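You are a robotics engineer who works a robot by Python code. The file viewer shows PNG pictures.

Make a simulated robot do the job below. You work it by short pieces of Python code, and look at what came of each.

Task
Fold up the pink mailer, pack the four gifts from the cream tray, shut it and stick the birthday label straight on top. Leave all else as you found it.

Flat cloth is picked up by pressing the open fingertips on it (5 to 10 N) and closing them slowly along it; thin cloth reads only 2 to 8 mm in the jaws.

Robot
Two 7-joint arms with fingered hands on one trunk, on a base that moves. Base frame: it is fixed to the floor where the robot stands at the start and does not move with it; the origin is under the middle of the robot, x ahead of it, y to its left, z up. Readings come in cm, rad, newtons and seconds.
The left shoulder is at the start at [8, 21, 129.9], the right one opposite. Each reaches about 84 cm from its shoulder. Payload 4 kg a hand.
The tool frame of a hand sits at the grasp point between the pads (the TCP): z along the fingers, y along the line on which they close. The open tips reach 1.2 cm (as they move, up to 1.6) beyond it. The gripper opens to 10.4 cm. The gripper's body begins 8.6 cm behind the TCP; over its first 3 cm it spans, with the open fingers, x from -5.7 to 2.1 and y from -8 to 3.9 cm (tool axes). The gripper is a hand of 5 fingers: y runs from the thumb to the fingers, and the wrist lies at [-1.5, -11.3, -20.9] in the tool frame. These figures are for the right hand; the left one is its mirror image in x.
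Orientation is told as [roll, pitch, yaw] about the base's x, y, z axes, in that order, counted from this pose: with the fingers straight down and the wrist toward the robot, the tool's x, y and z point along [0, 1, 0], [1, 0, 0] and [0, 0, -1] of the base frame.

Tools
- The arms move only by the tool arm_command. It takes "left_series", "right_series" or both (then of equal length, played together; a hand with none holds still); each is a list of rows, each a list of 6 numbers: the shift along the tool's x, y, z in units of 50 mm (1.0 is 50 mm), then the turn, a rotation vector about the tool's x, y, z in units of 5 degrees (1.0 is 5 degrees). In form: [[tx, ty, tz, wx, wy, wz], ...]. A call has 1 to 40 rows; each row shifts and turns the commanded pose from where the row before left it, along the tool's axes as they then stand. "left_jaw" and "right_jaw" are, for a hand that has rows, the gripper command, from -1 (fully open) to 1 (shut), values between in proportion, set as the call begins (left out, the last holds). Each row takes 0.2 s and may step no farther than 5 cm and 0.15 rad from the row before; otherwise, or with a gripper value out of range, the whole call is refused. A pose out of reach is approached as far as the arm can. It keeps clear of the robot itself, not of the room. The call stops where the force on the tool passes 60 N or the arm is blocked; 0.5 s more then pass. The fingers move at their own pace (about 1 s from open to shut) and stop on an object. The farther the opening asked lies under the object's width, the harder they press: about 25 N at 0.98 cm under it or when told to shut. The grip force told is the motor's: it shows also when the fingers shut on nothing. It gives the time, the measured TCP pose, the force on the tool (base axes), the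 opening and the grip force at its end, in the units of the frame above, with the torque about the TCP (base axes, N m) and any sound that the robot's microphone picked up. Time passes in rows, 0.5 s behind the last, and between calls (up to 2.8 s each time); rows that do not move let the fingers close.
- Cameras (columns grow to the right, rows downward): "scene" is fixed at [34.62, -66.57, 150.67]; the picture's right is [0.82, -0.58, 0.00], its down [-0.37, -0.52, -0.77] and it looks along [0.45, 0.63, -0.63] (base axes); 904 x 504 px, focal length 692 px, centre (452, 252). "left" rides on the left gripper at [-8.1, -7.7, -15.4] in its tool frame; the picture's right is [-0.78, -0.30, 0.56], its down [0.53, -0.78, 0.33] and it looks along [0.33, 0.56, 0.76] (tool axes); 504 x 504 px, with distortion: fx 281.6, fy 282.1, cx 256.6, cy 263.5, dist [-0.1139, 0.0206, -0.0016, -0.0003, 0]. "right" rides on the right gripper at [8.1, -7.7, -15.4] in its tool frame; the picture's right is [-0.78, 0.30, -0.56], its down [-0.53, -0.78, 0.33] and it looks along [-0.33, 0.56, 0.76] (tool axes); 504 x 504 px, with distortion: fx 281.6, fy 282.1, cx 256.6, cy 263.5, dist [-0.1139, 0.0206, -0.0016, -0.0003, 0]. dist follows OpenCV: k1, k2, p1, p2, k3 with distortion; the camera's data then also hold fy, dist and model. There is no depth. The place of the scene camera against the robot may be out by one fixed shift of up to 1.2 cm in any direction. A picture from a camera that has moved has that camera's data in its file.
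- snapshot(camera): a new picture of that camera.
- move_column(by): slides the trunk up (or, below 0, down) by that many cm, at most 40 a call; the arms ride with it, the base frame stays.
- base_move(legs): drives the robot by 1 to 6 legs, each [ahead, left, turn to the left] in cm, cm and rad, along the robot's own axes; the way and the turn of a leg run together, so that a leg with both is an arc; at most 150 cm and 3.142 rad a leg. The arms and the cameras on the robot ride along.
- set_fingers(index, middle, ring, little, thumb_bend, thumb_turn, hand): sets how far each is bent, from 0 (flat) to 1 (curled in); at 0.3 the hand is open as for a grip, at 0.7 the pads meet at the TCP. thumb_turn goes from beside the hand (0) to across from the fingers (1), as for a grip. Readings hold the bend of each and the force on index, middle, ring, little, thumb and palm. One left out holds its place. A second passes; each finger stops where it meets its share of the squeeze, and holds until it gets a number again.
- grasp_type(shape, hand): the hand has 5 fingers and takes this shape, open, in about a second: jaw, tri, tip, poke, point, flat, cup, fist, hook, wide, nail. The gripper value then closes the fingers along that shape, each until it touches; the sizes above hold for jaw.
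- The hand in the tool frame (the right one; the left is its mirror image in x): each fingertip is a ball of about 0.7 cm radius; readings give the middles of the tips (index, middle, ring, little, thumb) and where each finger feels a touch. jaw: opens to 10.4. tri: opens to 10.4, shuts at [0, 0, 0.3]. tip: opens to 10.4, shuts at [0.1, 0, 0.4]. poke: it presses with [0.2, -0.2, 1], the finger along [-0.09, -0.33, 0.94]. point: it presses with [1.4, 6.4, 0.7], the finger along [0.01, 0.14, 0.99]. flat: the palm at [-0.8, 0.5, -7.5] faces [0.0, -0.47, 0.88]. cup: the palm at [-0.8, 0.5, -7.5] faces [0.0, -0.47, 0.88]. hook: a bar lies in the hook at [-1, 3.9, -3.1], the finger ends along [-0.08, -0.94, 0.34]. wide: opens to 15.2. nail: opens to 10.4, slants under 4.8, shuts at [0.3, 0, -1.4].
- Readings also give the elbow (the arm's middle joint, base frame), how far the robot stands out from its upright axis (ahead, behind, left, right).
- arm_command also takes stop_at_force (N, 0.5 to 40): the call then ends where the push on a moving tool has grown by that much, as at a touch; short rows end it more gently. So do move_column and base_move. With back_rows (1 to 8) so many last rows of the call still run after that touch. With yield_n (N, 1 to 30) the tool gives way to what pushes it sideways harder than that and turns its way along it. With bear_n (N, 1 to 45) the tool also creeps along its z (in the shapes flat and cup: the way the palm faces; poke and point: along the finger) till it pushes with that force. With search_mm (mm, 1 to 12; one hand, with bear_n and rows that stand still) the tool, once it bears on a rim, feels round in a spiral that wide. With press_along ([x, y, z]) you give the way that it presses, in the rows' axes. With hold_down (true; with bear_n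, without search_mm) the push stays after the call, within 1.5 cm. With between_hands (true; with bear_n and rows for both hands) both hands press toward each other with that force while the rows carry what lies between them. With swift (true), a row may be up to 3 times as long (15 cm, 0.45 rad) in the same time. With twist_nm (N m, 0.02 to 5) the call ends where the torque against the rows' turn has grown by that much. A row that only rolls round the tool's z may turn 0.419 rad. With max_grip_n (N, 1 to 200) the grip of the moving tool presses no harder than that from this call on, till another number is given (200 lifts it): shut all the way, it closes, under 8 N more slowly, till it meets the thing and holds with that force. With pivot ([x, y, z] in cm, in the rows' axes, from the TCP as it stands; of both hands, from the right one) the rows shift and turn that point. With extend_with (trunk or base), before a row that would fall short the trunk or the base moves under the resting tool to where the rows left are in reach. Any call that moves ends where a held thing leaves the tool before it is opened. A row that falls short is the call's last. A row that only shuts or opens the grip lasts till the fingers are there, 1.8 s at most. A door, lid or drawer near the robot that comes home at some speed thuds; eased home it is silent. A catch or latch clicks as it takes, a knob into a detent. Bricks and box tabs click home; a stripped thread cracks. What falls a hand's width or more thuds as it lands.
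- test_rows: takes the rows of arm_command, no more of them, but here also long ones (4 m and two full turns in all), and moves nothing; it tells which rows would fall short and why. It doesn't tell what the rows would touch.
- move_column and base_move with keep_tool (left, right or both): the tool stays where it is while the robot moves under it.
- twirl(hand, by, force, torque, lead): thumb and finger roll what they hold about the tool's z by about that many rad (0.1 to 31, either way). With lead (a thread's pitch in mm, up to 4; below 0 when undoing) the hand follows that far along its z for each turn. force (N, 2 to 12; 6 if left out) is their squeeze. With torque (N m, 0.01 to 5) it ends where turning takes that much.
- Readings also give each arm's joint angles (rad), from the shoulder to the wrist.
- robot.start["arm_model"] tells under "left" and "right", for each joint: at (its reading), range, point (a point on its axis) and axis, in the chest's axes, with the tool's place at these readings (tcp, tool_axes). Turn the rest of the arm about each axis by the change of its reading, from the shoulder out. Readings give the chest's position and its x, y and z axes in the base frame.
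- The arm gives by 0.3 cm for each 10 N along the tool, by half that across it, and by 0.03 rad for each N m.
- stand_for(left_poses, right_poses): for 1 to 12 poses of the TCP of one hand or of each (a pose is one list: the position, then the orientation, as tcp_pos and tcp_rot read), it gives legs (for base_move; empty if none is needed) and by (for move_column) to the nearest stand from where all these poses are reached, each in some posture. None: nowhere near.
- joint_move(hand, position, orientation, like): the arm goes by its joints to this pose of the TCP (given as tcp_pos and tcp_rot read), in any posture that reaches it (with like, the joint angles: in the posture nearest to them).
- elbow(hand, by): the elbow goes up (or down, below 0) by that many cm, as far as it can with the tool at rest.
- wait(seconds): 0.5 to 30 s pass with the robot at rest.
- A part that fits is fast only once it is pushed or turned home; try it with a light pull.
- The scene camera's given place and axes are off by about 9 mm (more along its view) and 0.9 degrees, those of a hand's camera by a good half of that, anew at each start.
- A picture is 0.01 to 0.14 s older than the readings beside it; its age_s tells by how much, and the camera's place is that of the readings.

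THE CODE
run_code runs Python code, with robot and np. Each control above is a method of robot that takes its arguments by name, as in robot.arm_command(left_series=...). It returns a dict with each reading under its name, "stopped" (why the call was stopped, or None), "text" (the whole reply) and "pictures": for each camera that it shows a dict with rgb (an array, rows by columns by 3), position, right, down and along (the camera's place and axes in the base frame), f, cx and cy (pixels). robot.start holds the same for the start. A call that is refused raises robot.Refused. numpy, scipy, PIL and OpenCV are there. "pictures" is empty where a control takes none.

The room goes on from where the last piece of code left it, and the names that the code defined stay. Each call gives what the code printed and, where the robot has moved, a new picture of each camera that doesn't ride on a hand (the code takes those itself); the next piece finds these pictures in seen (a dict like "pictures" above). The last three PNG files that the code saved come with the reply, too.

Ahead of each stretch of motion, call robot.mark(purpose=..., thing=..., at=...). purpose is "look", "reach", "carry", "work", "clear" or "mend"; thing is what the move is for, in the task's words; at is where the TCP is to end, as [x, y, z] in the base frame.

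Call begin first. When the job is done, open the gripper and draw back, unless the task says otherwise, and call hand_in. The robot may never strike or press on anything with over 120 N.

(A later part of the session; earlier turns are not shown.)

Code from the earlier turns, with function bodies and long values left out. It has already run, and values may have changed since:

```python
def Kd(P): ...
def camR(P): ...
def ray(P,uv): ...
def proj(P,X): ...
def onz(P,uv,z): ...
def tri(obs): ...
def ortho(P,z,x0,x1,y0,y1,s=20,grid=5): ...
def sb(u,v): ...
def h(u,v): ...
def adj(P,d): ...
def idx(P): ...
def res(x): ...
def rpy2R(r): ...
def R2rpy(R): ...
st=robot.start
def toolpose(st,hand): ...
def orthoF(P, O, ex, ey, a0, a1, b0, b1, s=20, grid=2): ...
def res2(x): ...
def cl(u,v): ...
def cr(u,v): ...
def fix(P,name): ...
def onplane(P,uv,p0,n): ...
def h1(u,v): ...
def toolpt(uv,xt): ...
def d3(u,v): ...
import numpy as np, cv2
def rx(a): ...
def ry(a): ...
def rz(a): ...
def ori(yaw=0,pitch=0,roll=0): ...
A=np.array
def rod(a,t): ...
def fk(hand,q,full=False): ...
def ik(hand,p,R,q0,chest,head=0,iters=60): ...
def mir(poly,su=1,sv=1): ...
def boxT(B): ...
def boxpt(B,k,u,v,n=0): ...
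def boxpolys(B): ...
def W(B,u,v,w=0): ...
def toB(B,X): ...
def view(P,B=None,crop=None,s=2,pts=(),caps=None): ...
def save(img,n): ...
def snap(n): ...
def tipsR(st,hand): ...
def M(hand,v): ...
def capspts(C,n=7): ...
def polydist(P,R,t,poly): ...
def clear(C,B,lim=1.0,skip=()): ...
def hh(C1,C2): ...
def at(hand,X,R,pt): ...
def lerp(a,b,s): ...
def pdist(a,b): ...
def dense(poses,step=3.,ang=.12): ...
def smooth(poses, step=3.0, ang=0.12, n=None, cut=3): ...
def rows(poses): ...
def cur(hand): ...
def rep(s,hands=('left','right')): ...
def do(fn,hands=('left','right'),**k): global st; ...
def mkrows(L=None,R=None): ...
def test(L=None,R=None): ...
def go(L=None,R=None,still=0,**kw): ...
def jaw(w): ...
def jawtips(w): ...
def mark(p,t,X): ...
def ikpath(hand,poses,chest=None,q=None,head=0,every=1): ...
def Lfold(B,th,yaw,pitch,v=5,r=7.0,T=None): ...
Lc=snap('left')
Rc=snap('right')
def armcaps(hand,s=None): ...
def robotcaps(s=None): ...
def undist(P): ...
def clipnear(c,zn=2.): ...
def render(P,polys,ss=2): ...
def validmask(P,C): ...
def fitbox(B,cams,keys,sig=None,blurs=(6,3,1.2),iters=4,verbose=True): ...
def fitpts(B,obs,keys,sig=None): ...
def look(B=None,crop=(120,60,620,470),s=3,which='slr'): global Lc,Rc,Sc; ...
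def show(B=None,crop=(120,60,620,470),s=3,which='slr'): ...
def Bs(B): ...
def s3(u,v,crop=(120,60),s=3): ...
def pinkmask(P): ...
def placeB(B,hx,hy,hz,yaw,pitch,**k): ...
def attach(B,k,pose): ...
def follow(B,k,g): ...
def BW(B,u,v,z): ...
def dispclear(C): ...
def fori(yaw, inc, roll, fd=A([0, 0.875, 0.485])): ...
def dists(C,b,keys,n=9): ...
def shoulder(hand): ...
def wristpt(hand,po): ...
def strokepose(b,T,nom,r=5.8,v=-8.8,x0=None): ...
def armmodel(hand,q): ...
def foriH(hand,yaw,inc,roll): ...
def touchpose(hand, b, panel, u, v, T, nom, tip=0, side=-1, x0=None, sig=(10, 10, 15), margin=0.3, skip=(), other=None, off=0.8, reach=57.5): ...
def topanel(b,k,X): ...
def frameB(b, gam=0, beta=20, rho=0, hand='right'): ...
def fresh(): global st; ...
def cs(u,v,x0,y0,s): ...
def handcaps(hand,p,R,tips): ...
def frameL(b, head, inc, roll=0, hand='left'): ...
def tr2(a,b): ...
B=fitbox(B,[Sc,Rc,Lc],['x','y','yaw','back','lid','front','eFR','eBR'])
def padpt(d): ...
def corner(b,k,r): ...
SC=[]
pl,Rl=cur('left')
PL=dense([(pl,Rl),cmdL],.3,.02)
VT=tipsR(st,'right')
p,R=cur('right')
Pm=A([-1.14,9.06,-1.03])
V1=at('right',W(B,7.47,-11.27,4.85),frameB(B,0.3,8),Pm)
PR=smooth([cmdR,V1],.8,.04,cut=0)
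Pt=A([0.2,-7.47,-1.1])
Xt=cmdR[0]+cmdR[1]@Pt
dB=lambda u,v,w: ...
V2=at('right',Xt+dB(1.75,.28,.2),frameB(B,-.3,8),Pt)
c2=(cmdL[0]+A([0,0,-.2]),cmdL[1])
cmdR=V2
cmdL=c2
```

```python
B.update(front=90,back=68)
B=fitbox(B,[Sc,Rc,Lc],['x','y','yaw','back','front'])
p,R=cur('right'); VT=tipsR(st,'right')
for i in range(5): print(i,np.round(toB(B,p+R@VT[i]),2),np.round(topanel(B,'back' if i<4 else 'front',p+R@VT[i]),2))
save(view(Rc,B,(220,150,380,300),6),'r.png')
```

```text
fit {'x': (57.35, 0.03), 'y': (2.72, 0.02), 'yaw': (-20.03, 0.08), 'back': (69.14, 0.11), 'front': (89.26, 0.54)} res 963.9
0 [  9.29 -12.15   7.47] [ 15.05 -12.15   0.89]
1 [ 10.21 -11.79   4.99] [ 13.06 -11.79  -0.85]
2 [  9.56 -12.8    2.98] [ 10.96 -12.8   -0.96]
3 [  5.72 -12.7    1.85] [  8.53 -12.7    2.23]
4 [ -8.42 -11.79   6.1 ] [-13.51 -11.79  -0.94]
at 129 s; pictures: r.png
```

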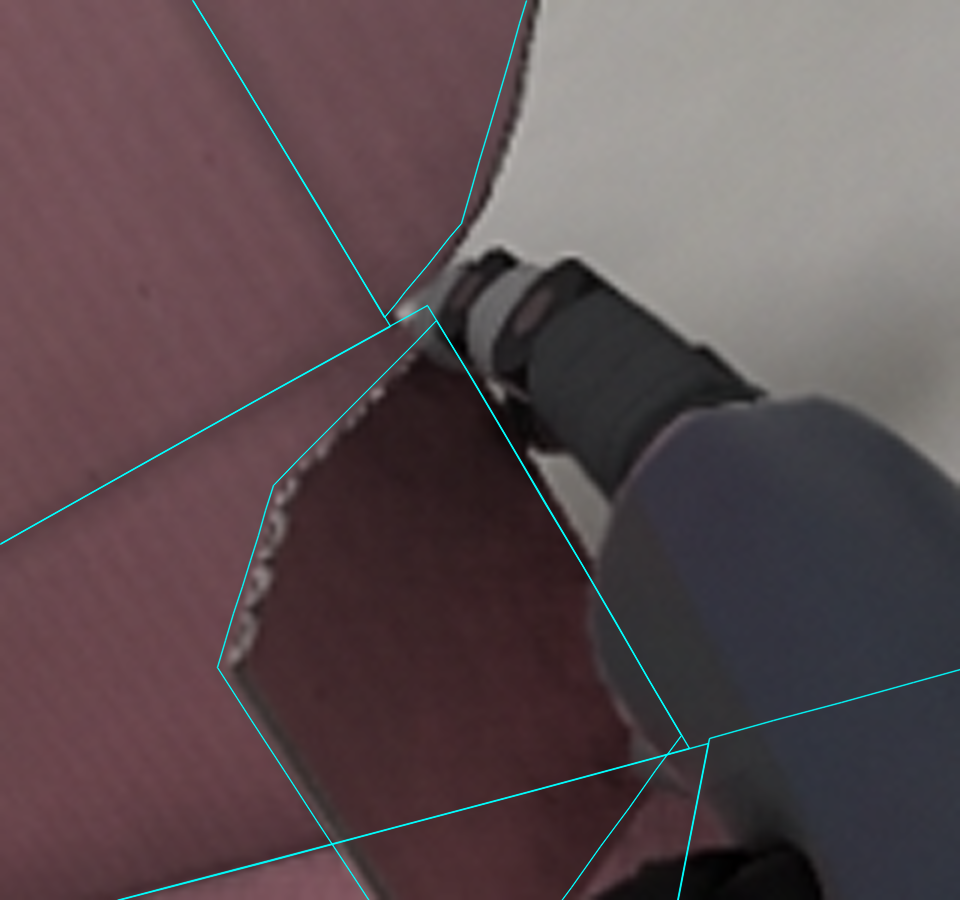

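```python
do('set_fingers',middle=.16,hand='right')
print(st['right_bend'],st['right_fingertips'])
look(dict(B,back=89),crop=(180,280,420,470),s=5,which='sl')
```

```text
t 129.7 stopped: None
  left p [49.18, 5.67, 78.71] rpy [  0.2  11.1 -13.1] F [-0.2, 1.1, 8.6] w 15.07 ff [0.0, 9.0, 0.0, 0.0, 0.0, 0.0] elb [20.4, 17.97, 82.75] q [-0.29  0.43 -0.09  1.74 -0.03 -1.71  0.14]
  right p [53.86, -7.08, 84.14] rpy [ 82.2  -0.1 -19.9] F [1.1, -2.7, 0.5] w 16.33 ff [0.0, 3.2, 0.0, 0.0, 1.5, 0.1] elb [10.4, -38.73, 86.66] q [ 1.45  0.6  -1.96  1.71  2.01 -0.05  0.02]
  > left_mean force: [0.58, 0.95, 8.92]
  > left_touch: [-, [0.97, 10.98, -1.89], -, -, -]
  > right_mean force: [-0.39, -2.79, -0.09]
  > right_touch: [-, [-1.07, 7.11, -0.84], -, -, [0.15, -7.59, -1.25]]
[0.02, 0.2, 0.02, 0.3, 0.0, 1.0] [[1.28, 9.33, -2.15], [-1.11, 7.75, 0.12], [-3.25, 9.59, -2.19], [-4.35, 5.75, -1.91], [0.01, -8.38, -1.48]]
at 130 s; pictures: scene, s.png, l.png
```

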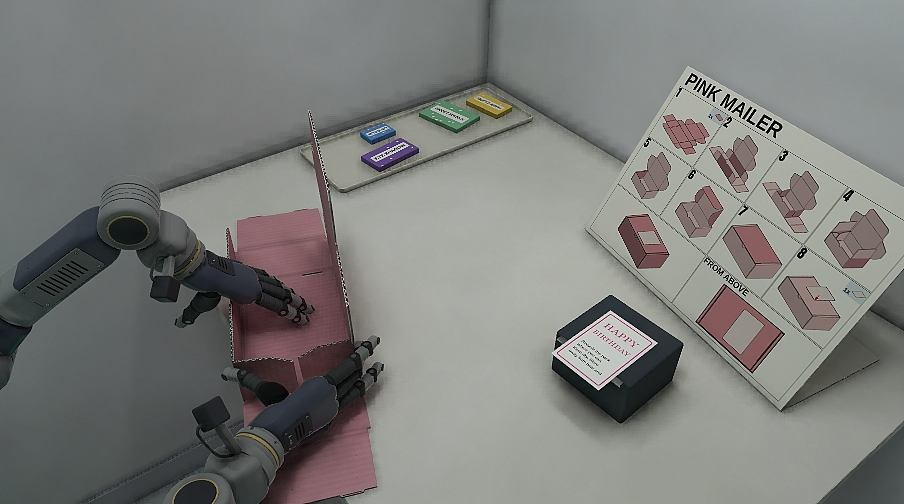

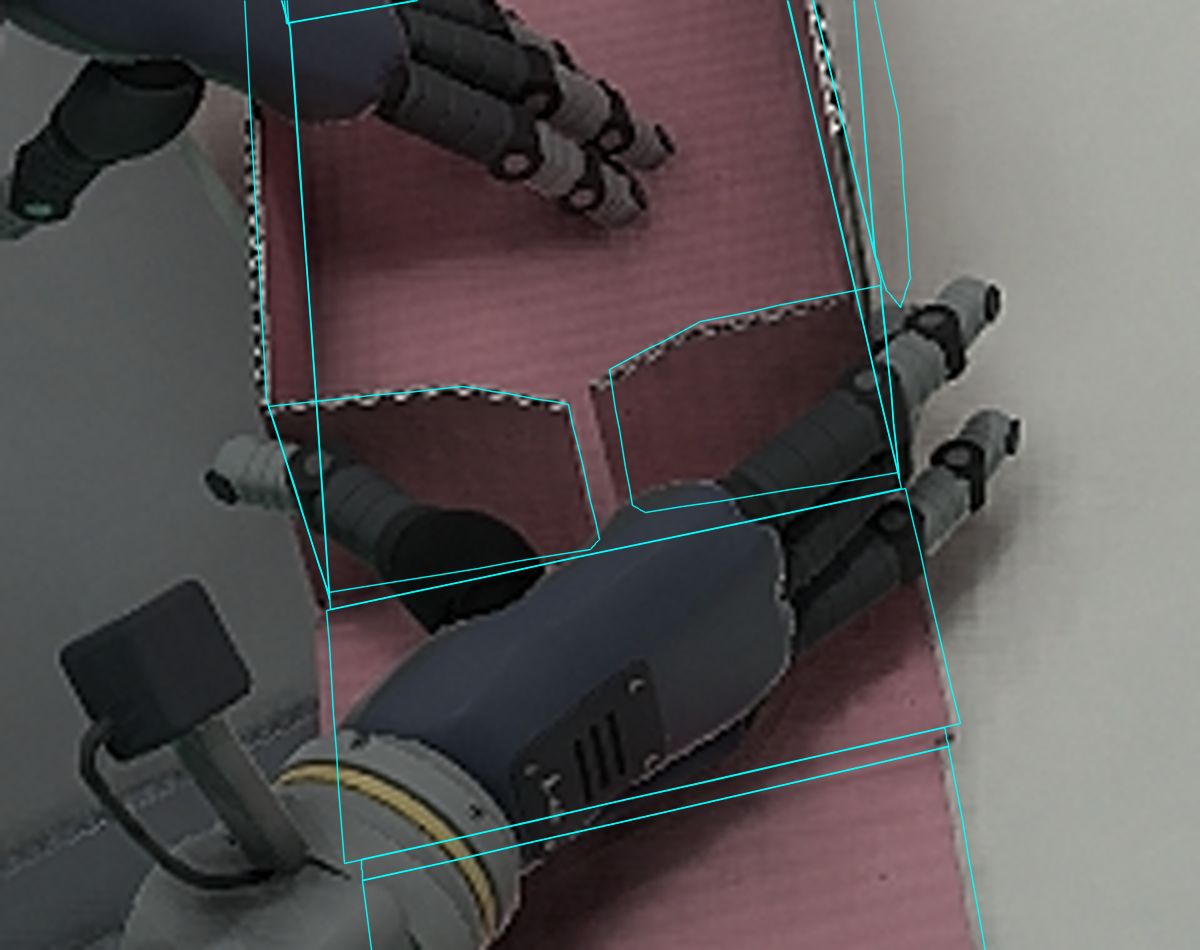

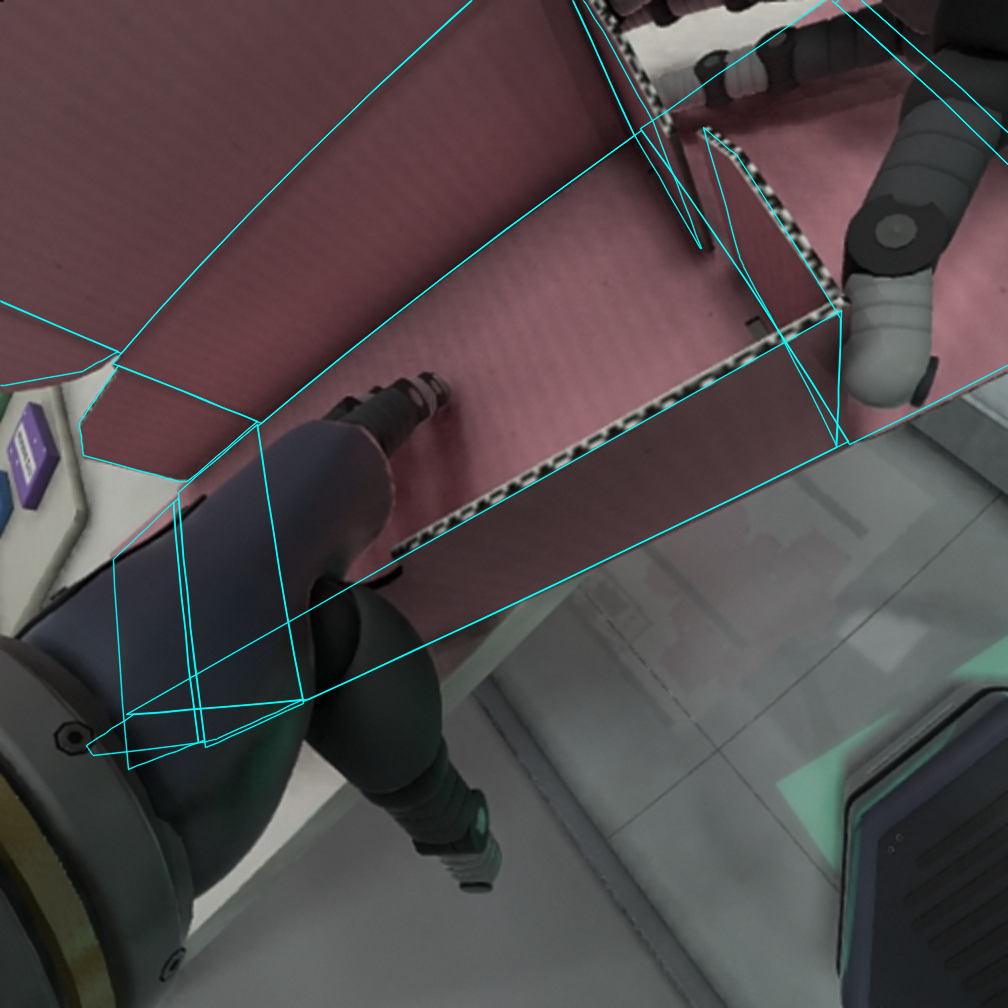

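```python
B.update(back=91,front=90.5,lid=0,eFR=87,eBR=91)
B=fitbox(B,[Sc,Rc,Lc],['x','y','yaw'])
def Bpose(b): return A([b['x'],b['y'],b['z']]),rz(b['yaw'])
def rel(b,po): t,Rb=Bpose(b); return Rb.T@(po[0]-t),Rb.T@po[1]
def unrel(b,r): t,Rb=Bpose(b); return t+Rb@r[0],Rb@r[1]
gR=rel(B,cmdR); tipL=A(st['left_fingertips'][1]); piv=toB(B,cmdL[0]+cmdL[1]@tipL); print('pivot',piv)
Bt=dict(B,x=53.8,y=-7,yaw=3.); B0=dict(B); cL0=cmdL
def both(s,lead):
    yw=B0['yaw']+(Bt['yaw']-B0['yaw'])*s; X=W(B0,*piv)*(1-s)+W(Bt,*piv)*s; t=X-rz(yw)@piv
    b=dict(B0,x=t[0],y=t[1],yaw=yw)
    RL=rz((yw-B0['yaw'])*.4)@cL0[1]
    return b,(X+rz(yw)@A([-.15*lead,-lead,-.15*min(lead,1)])-RL@tipL,RL),unrel(b,gR)
seq=[both(s,l) for s,l in ((0,.4),(0,.8),(.03,.9),(.09,.95),(.16,1.0),(.23,1.05),(.3,1.1),(.35,1.1))]
PL=[cmdL]+[x[1] for x in seq]; PR=[cmdR]+[x[2] for x in seq]
b=seq[-1][0]; print(clear(handcaps('left',*PL[-1],tipsR(st,'left')),b,.6))
mark('carry','pink mailer',both(1,1.4)[2][0])
go(L=PL,R=PR); cmdL,cmdR=PL[-1],PR[-1]
print(st['right_fingertips'],st['left_fingertips'][1])
look(b,crop=(120,150,470,500),s=3,which='sl')
```

```text
fit {'x': (57.29, 0.02), 'y': (2.85, 0.02), 'yaw': (-20.47, 0.07)} res 1128.3
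pivot [ 2.25  2.15 -0.21]
[('base', 'mid3', -0.78), ('front', 'lit1', -0.82), ('table', 'mid3', -0.72)]
t 131.4 stopped: stopped in row 6 (right hand): the held thing left the tool; the commanded pose is now the measured one
  left p [48.61, 4.02, 78.53] rpy [  0.3  10.1 -11.2] F [-1.0, -1.0, 3.5] w 15.07 ff [0.0, 3.6, 0.1, 0.0, 0.8, 0.0] elb [20.01, 17.7, 83.02] q [-0.34  0.41 -0.11  1.75 -0.08 -1.7   0.23]
  right p [53.79, -8.18, 83.99] rpy [ 82.3   0.  -17.2] F [0.4, -2.0, 0.1] w 16.32 ff [0.1, 1.8, 0.1, 0.1, 0.0, 0.1] elb [9.87, -38.01, 86.45] q [ 1.49  0.58 -1.91  1.68  2.03 -0.19 -0.02]
  > left_touch: [-, [0.62, 10.89, -1.74], -, -, [-0.48, -2.07, -7.03]]
  > right_touch: [-, [-0.9, 7.43, -1.79], -, -, -]
  > left joints allow a turn about the tool's z of: [2.967, -2.793]
  > right joints allow a turn about the tool's z of: [3.316, -2.793]
  > stopped in row 6 (right hand): the held thing left the tool; the commanded pose is now the measured one
  err left [1.44 3.09 0.55] 3.3
  err right [-0.16  2.53 -0.2 ] 5.8
[[1.08, 9.37, -2.16], [-1.04, 8.37, -0.27], [-3.25, 9.59, -2.19], [-4.35, 5.75, -1.91], [0.01, -8.38, -1.48]] [0.53, 10.85, -2.23]
at 132 s; pictures: scene, s.png, l.png
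```

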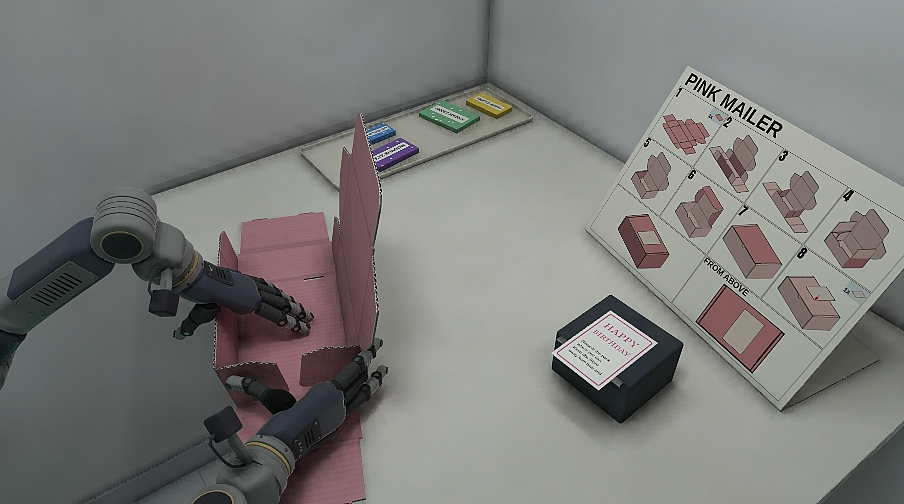

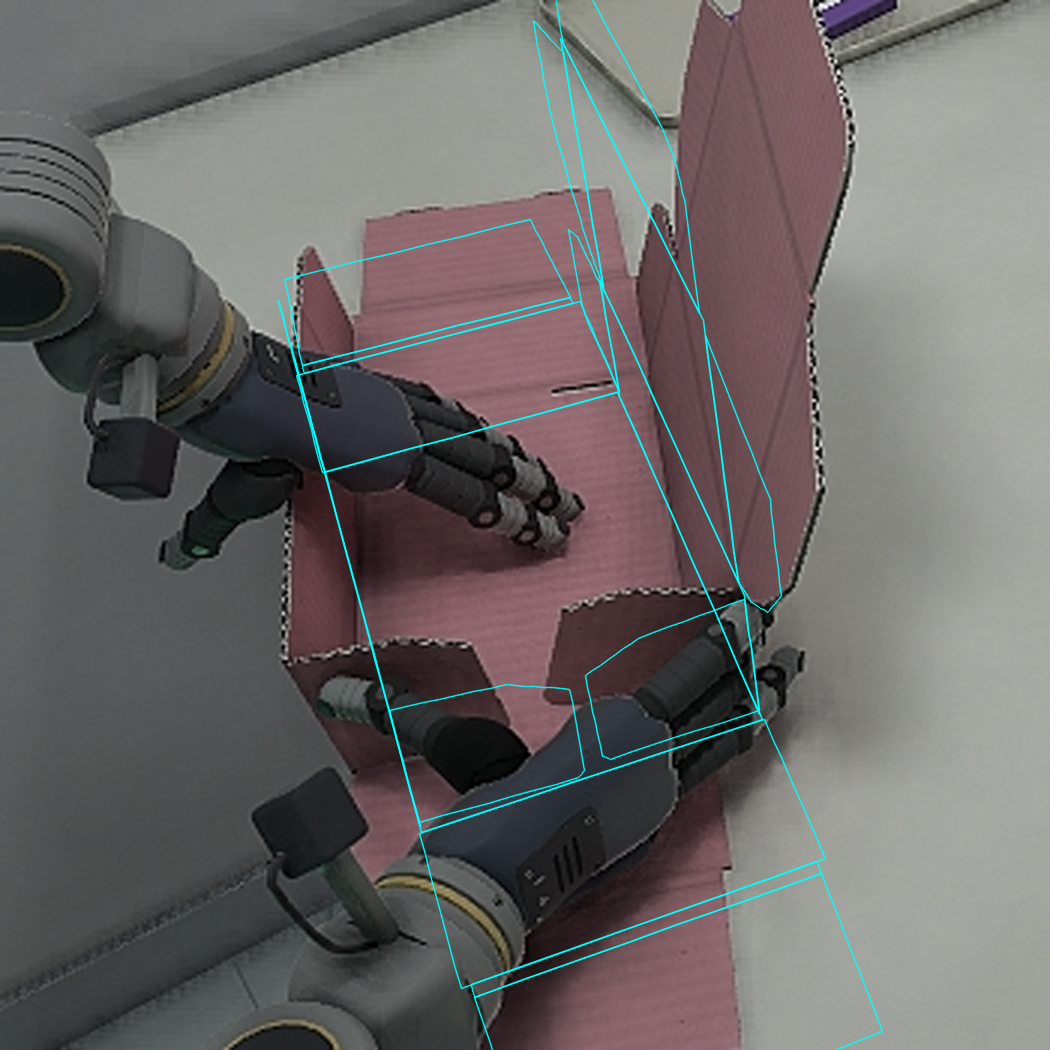

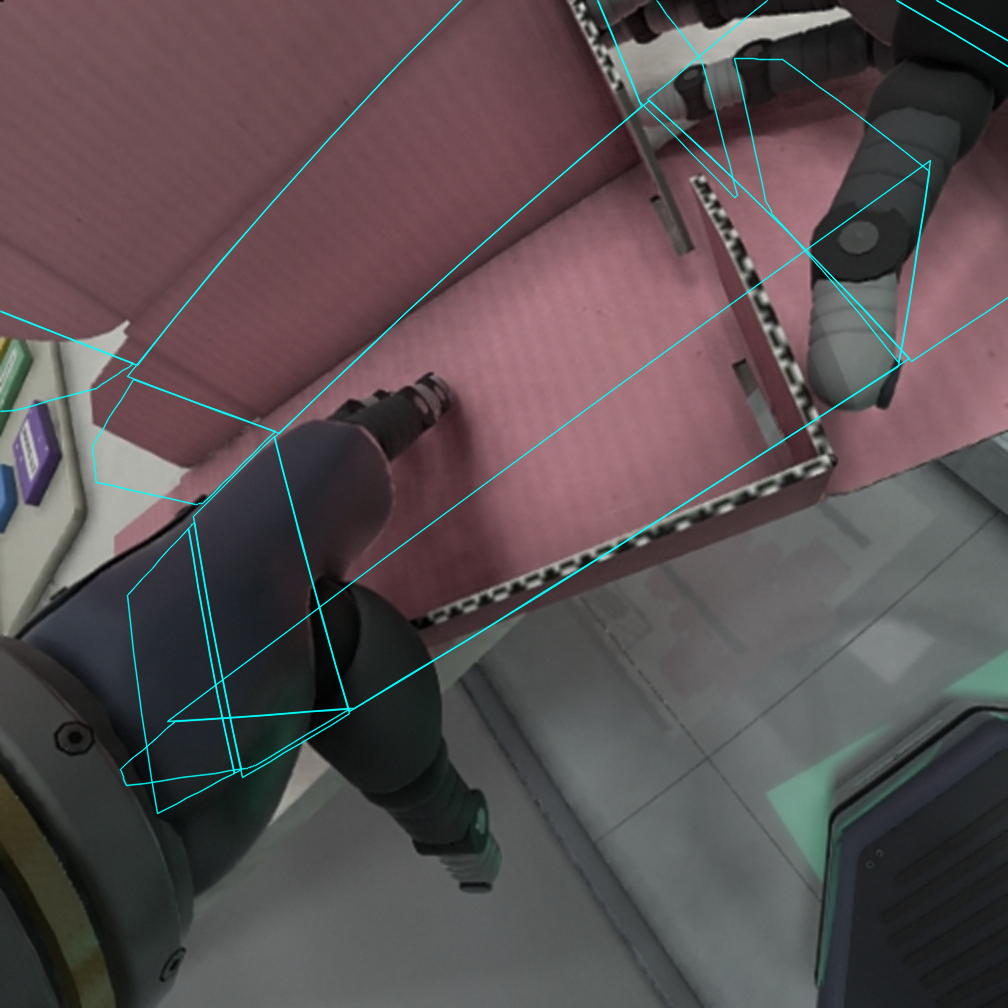

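```python
B.update(x=56.8,y=1.9,yaw=-25,back=78,front=77,eFR=90,eBR=91,lid=-1)
B=fitbox(B,[Sc,Rc,Lc],['x','y','yaw','back','front'],blurs=(8,4,2,1.2))
show(B,crop=(120,150,470,500),s=3)
p,R=cur('right'); VT=tipsR(st,'right')
for i in range(5): print(i,np.round(toB(B,p+R@VT[i]),2))
print(np.round(toB(B,p),2),np.round(rz(B['yaw']).T@R,2))
pl,Rl=cur('left'); print(np.round(toB(B,pl+Rl@A(st['left_fingertips'][1])),2))
```

```text
fit {'x': (56.58, 0.02), 'y': (2.1, 0.02), 'yaw': (-22.58, 0.08), 'back': (79.73, 0.09), 'front': (81.78, 0.35)} res 2233.3
0 [ 10.89 -11.67   7.2 ]
1 [  9.74 -10.18   4.85]
2 [ 11.16 -12.25   2.91]
3 [  7.33 -12.48   1.78]
4 [ -6.84 -12.81   6.05]
[  1.37 -10.56   5.84] [[-0.01  1.   -0.09]
 [ 0.13  0.09  0.99]
 [ 0.99  0.   -0.13]]
[2.66 1.4  0.68]
at 132 s; pictures: s.png, l.png, r.png
```

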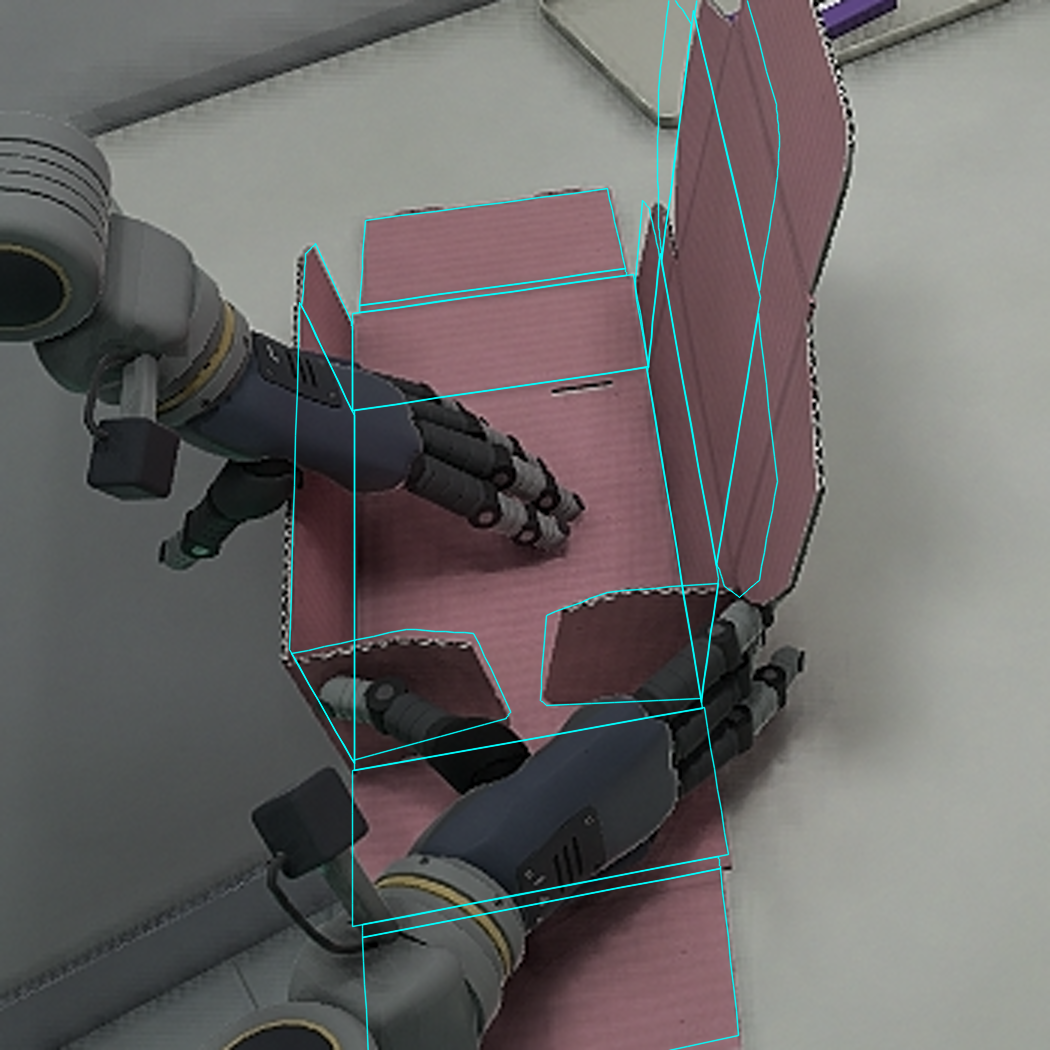

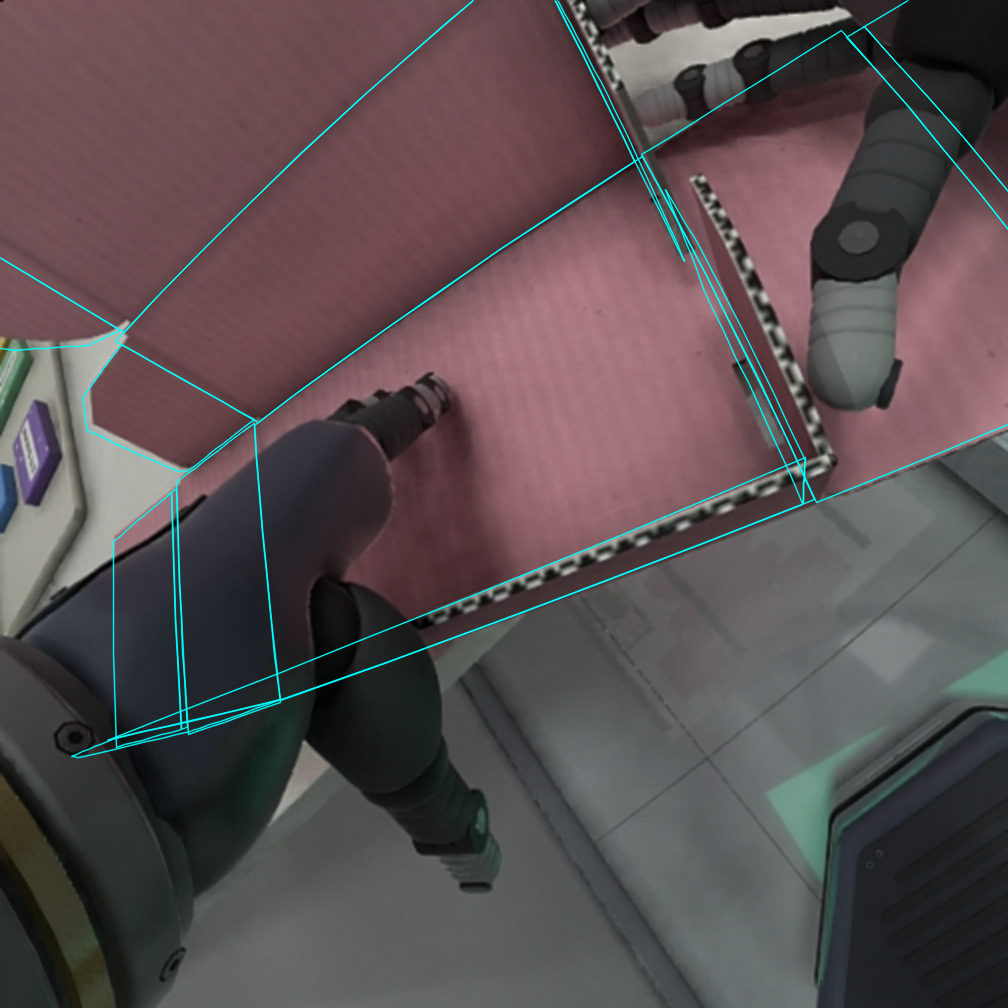

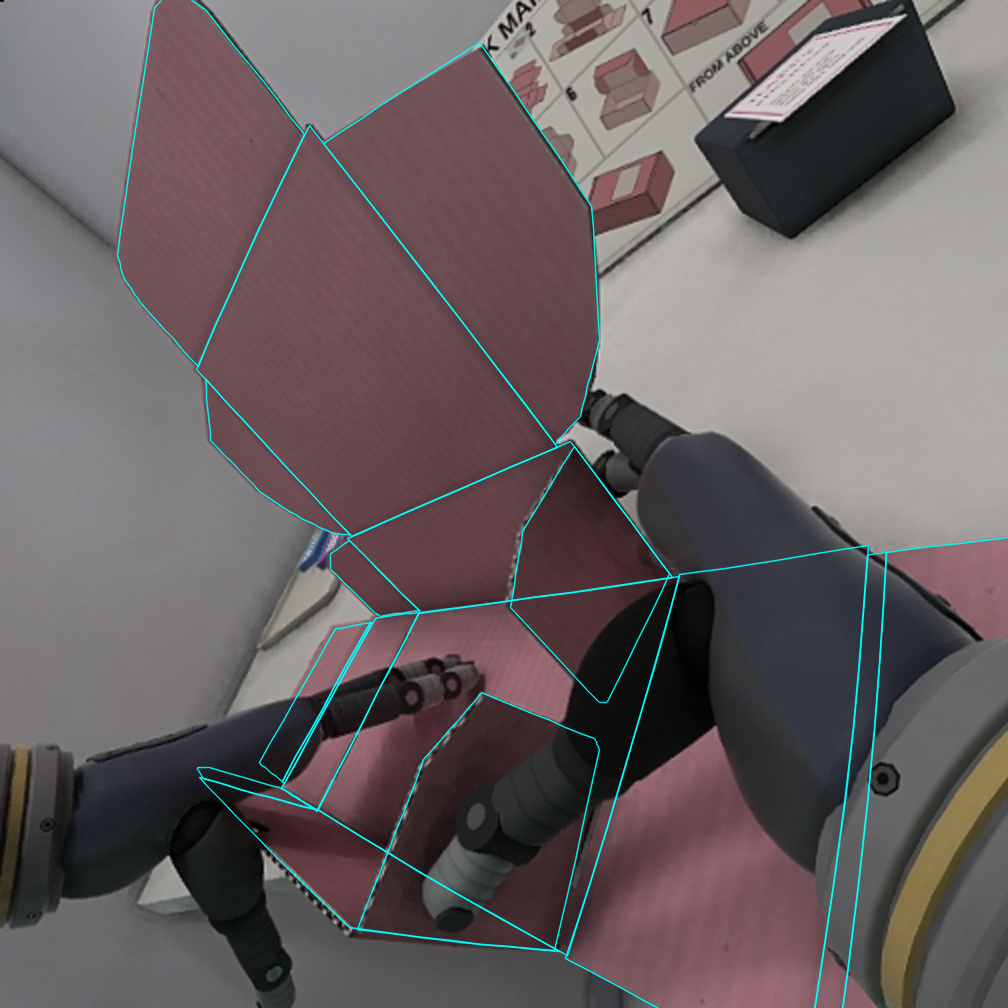

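```python
do('wait',seconds=.5); print(st['right_bend'],st['right_fingertips'])
look(None,which='')
B=fitbox(B,[Sc,Rc,Lc],['x','y','yaw','back','front'],blurs=(5,2,1.2))
show(B,crop=(120,150,470,500),s=3,which='sl')
p,R=cur('right'); VT=tipsR(st,'right')
for i in range(5): print(i,np.round(toB(B,p+R@VT[i]),2))
```

```text
t 132.3 stopped: None
  left p [48.46, 3.78, 78.64] rpy [  0.3  10.1 -11.9] F [-0.7, -2.1, 5.2] w 15.32 ff [0.0, 4.0, 0.0, 0.1, 1.0, 0.1] elb [20.27, 17.9, 82.89] q [-0.34  0.42 -0.11  1.74 -0.07 -1.7   0.22]
  right p [53.63, -8.09, 84.02] rpy [ 82.3  -0.1 -17. ] F [-0.6, -0.1, 0.3] w 16.37 ff [0.4, 0.0, 0.0, 0.0, 0.0, 0.0] elb [9.87, -38.01, 86.45] q [ 1.48  0.58 -1.91  1.68  2.03 -0.2  -0.02]
  > left_mean force: [-0.48, -0.86, 5.14]
  > left_touch: [-, [1.51, 10.81, -1.64], -, -, [-0.42, -2.09, -7.01]]
  > right_mean force: [0.26, -0.25, -0.31]
[0.01, 0.12, 0.02, 0.32, 0.0, 1.0] [[1.11, 9.51, -2.2], [-1.13, 8.99, -0.71], [-3.25, 9.59, -2.19], [-4.35, 5.75, -1.91], [0.01, -8.38, -1.48]]
fit {'x': (56.68, 0.02), 'y': (2.26, 0.02), 'yaw': (-23.04, 0.08), 'back': (72.5, 0.09), 'front': (80.78, 0.38)} res 1117.6
0 [ 10.91 -11.75   7.28]
1 [ 10.27 -10.63   4.85]
2 [ 11.05 -12.31   2.95]
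3 [  7.22 -12.58   1.82]
4 [ -6.94 -13.06   6.07]
at 132 s; pictures: scene, s.png, l.png
```

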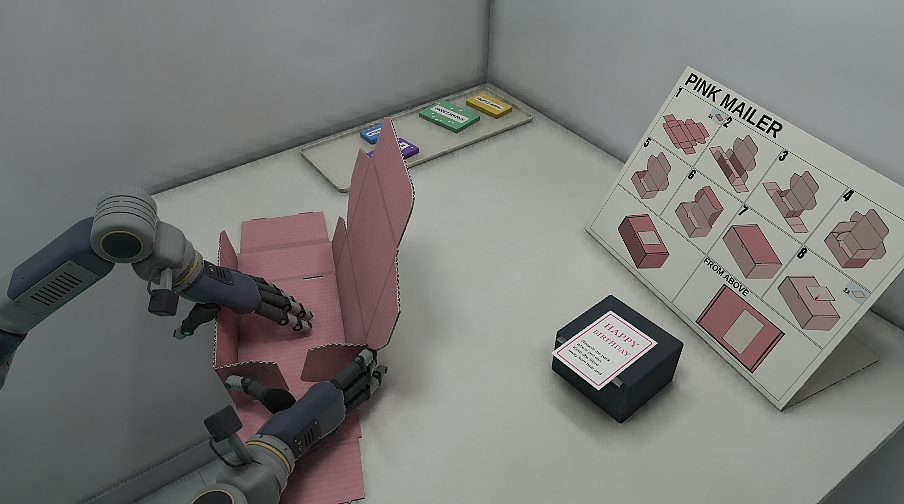

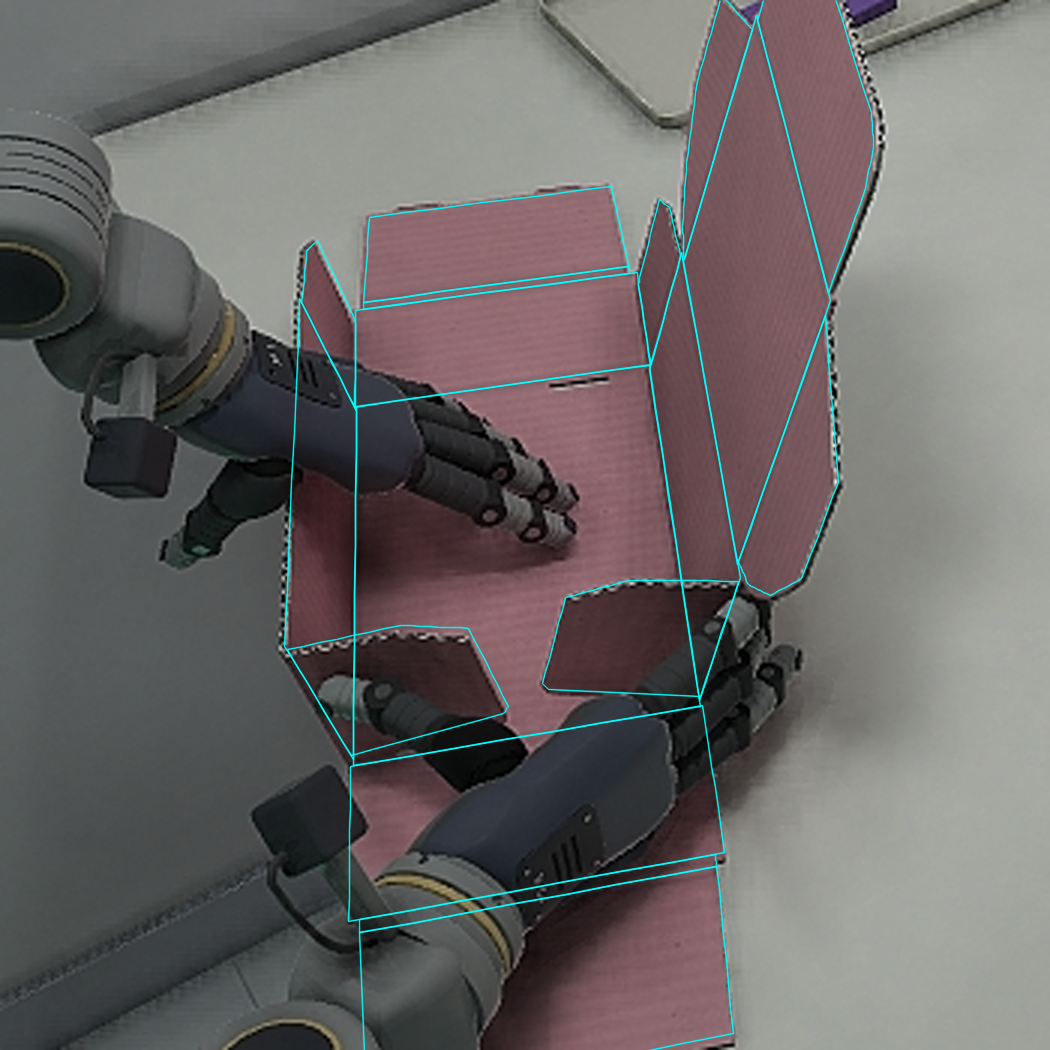

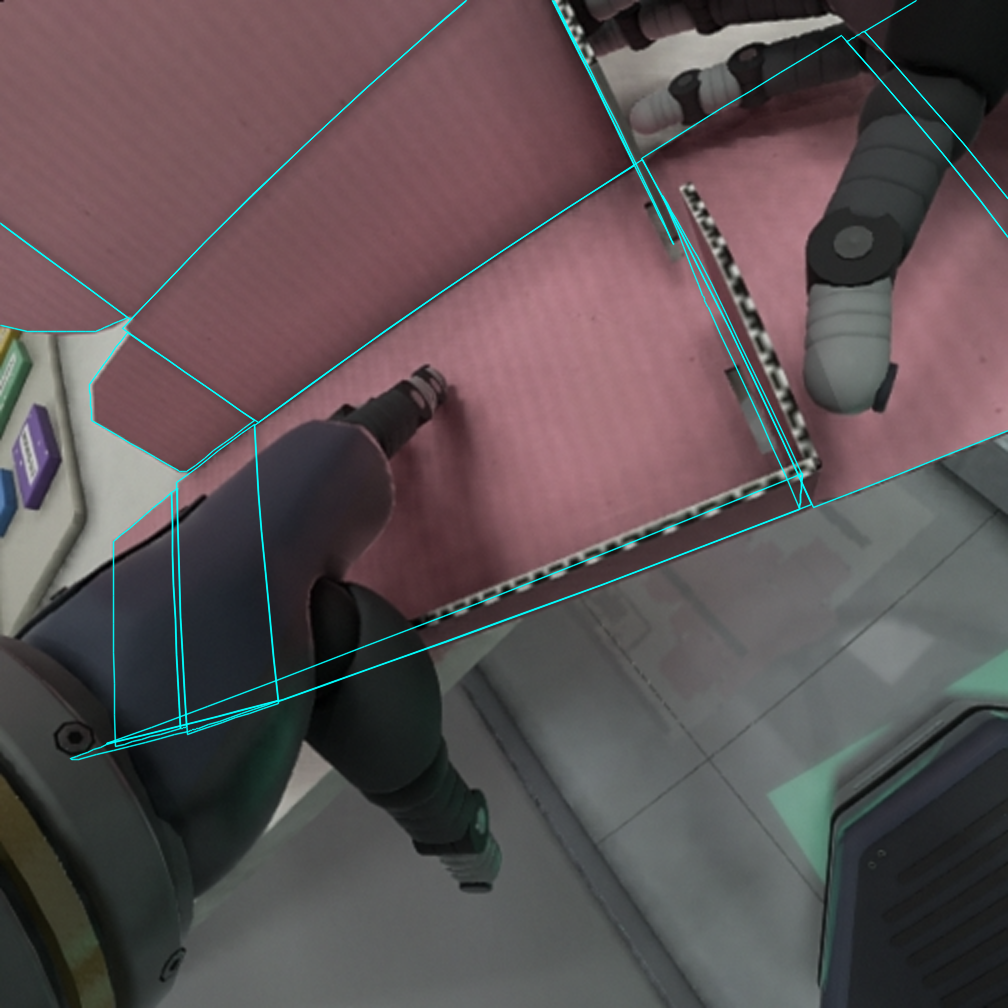

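```python
p,R=cur('right'); tgt=(p+dB(-.9,0,-1.9),R)
mark('reach','right side flap of the pink mailer',tgt[0])
go(R=dense([(p,R),(p+dB(-.7,0,-.7),R),tgt],.35),stop_at_force=8)
print(st['right_fingertips'],st['right_wrist_torque'],np.round(toB(B,cur('right')[0]),2))
```

```text
t 134.5 stopped: stopped in row 7 (right hand): the force on the tool changed by as much as was asked; the commanded pose now lies on the row's line, as far along as the tool got
  right p [52.94, -7.81, 82.69] rpy [ 81.4  -1.  -17.1] F [0.5, -1.9, 5.2] w 16.38 ff [0.0, 2.4, 0.1, 3.9, 0.1, 0.1] elb [8.34, -36.49, 85.46] q [ 1.57  0.51 -1.96  1.66  2.01 -0.24 -0.1 ]
  > left_touch: [-, [1.02, 10.75, -1.52], -, -, [-0.48, -2.15, -6.96]]
  > right_touch: [-, [-0.81, 6.98, -1.4], -, [-4.79, 5.59, -1.79], -]
  > right joints allow a turn about the tool's z of: [3.316, -0.524]
  > stopped in row 7 (right hand): the force on the tool changed by as much as was asked; the commanded pose now lies on the row's line, as far along as the tool got
  err right [ 0.14 -0.07  0.57] 1.3
[[1.11, 9.51, -2.2], [-0.87, 7.69, 0.09], [-3.25, 9.59, -2.19], [-4.44, 5.63, -1.91], [0.01, -8.38, -1.48]] [-0.24, -0.19, -0.12] [  0.5  -10.74   4.54]
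at 135 s; pictures: scene
```

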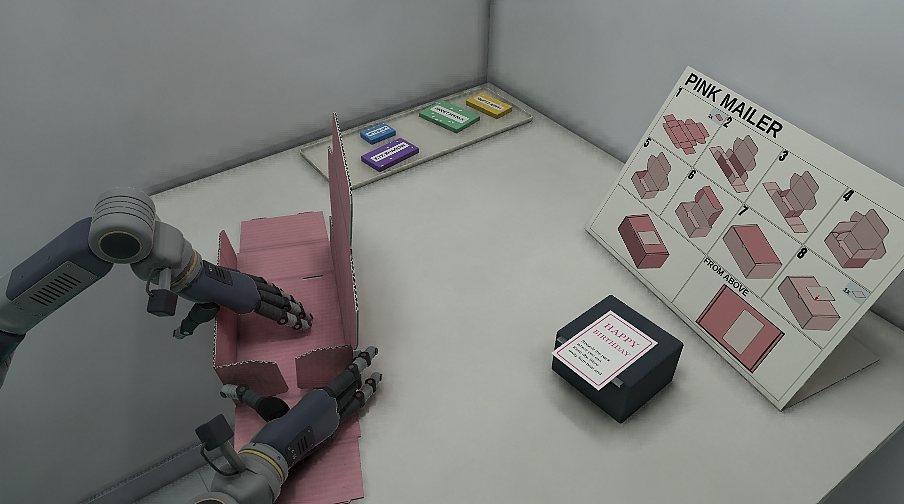

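```python
cmdR=(cur('right')[0]+A([0,0,-.12]),frameB(dict(yaw=-17.0),0,7.7)); cmdL=cur('left')
cL0=(cmdL[0]+A([0,0,-.55]),cmdL[1]); cR0=(cmdR[0]+A([0,0,-.4]),cmdR[1])
tipL=A(st['left_fingertips'][1]); piv=toB(B,cL0[0]+cL0[1]@tipL); gR=rel(B,cR0); B0=dict(B); Bt=dict(B,x=54.3,y=-3.4,yaw=-6.)
def both(s):
    yw=B0['yaw']+(Bt['yaw']-B0['yaw'])*s; X=W(B0,*piv)*(1-s)+W(Bt,*piv)*s; t=X-rz(yw)@piv
    b=dict(B0,x=t[0],y=t[1],yaw=yw); RL=rz((yw-B0['yaw'])*.6)@cL0[1]
    return b,(X-RL@tipL,RL),unrel(b,gR)
seq=[both(s) for s in (0,0,.04,.12,.23,.36,.5,.64,.77,.88,.96,1)]
PL=[cmdL]+[x[1] for x in seq]; PR=[cmdR]+[x[2] for x in seq]
mark('carry','pink mailer',PR[-1][0])
go(L=PL,R=PR); cmdL,cmdR=PL[-1],PR[-1]
print(st['right_fingertips'],st['left_fingertips'][1])
look(dict(Bt,back=85),crop=(120,150,470,500),s=3,which='s')
```

```text
t 137.5 stopped: None
  left p [45.78, -2.96, 78.28] rpy [ 0.3  8.9 -1.1] F [1.6, 1.5, 4.7] w 15.33 ff [0.0, 4.5, 0.0, 0.0, 0.1, 0.0] elb [20.01, 15.5, 83.32] q [-0.53  0.45 -0.19  1.68 -0.24 -1.74  0.62]
  right p [53.7, -13.93, 82.53] rpy [81.2 -0.7 -0.2] F [2.3, 1.4, 8.4] w 16.3 ff [0.0, 1.4, 0.0, 8.0, 0.0, 1.7] elb [12.78, -38.83, 87.17] q [ 1.32  0.64 -1.54  1.36  2.2  -0.82 -0.21]
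  > left_touch: [-, [0.62, 10.95, -1.82], -, -, -]
  > right_touch: [-, [-0.24, 7.42, -0.27], -, [-5.17, 3.46, -5.29], -]
  > left joints allow a turn about the tool's z of: [3.142, -2.443]
  > right joints allow a turn about the tool's z of: [2.618, -1.396]
  err left [-0.03 -0.07  0.24] 0.9
  err right [0.03 0.2  0.36] 1.4
[[1.14, 9.39, -2.21], [-0.38, 8.09, -0.11], [-3.25, 9.59, -2.19], [-4.12, 5.48, -1.86], [0.01, -8.38, -1.48]] [0.56, 10.82, -2.35]
at 138 s; pictures: scene, s.png
```

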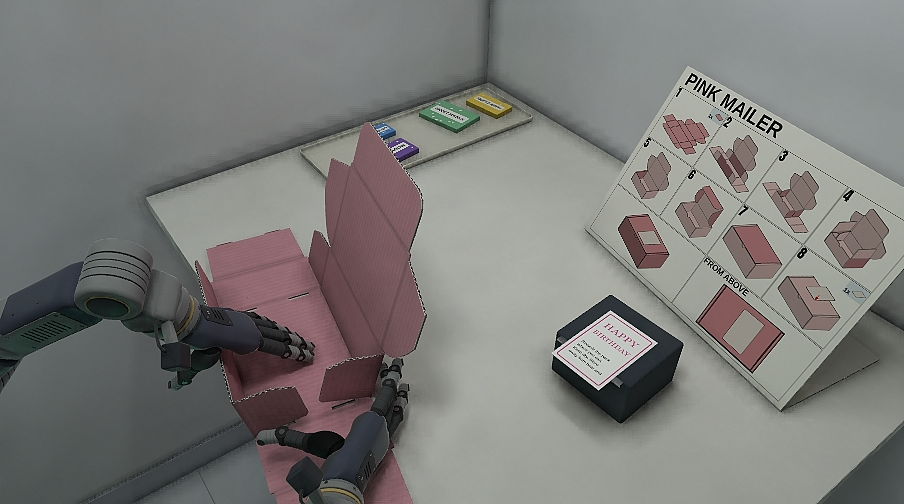

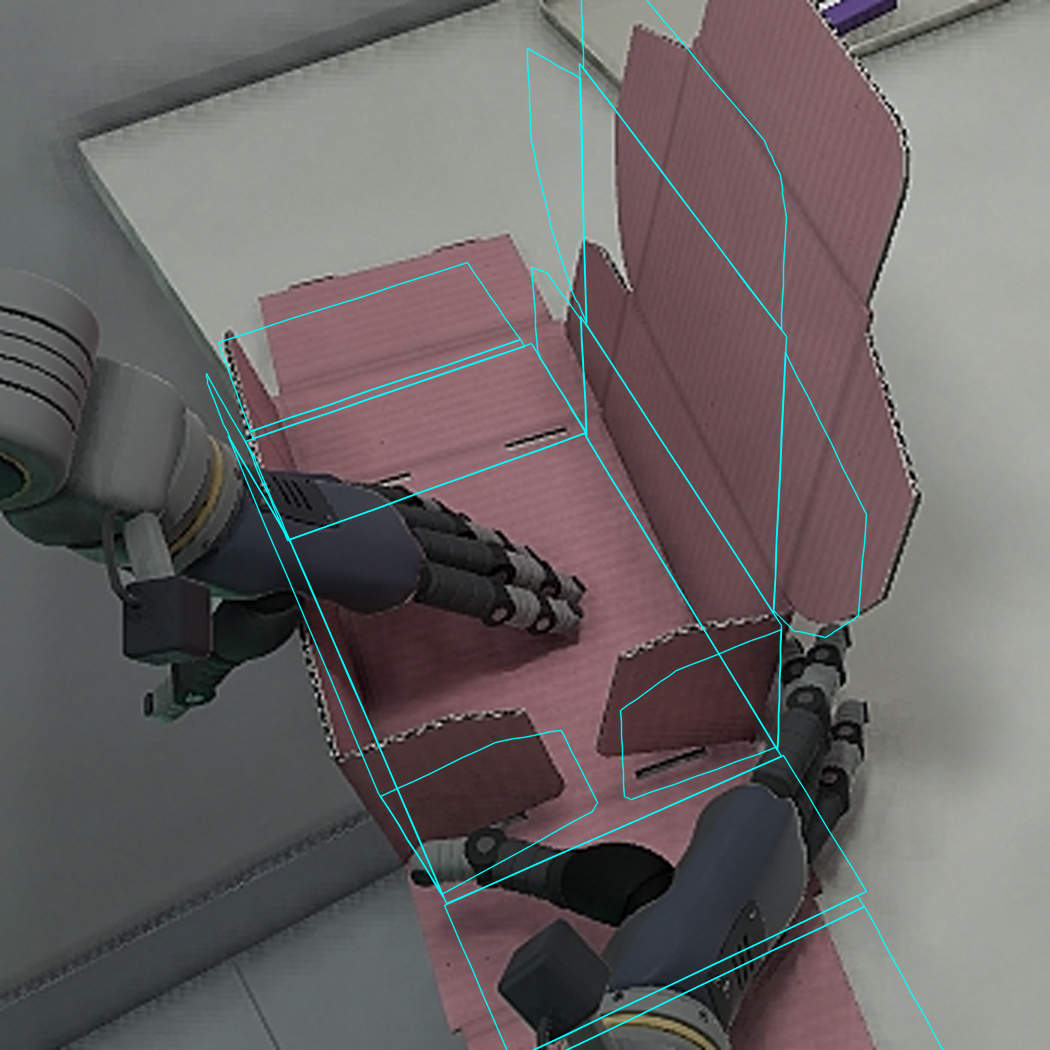

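```python
B.update(x=54.3,y=-2.3,yaw=-11,back=72,front=77,eFR=87,eBR=92,lid=-1)
B=fitbox(B,[Sc,Rc,Lc],['x','y','yaw','back','front'],blurs=(8,4,2,1.2))
show(B,crop=(120,150,470,500),s=3)
```

```text
fit {'x': (54.98, 0.02), 'y': (-1.41, 0.03), 'yaw': (-11.21, 0.08), 'back': (74.01, 0.09), 'front': (76.2, 0.44)} res 1066.9
at 138 s; pictures: s.png, l.png, r.png
```

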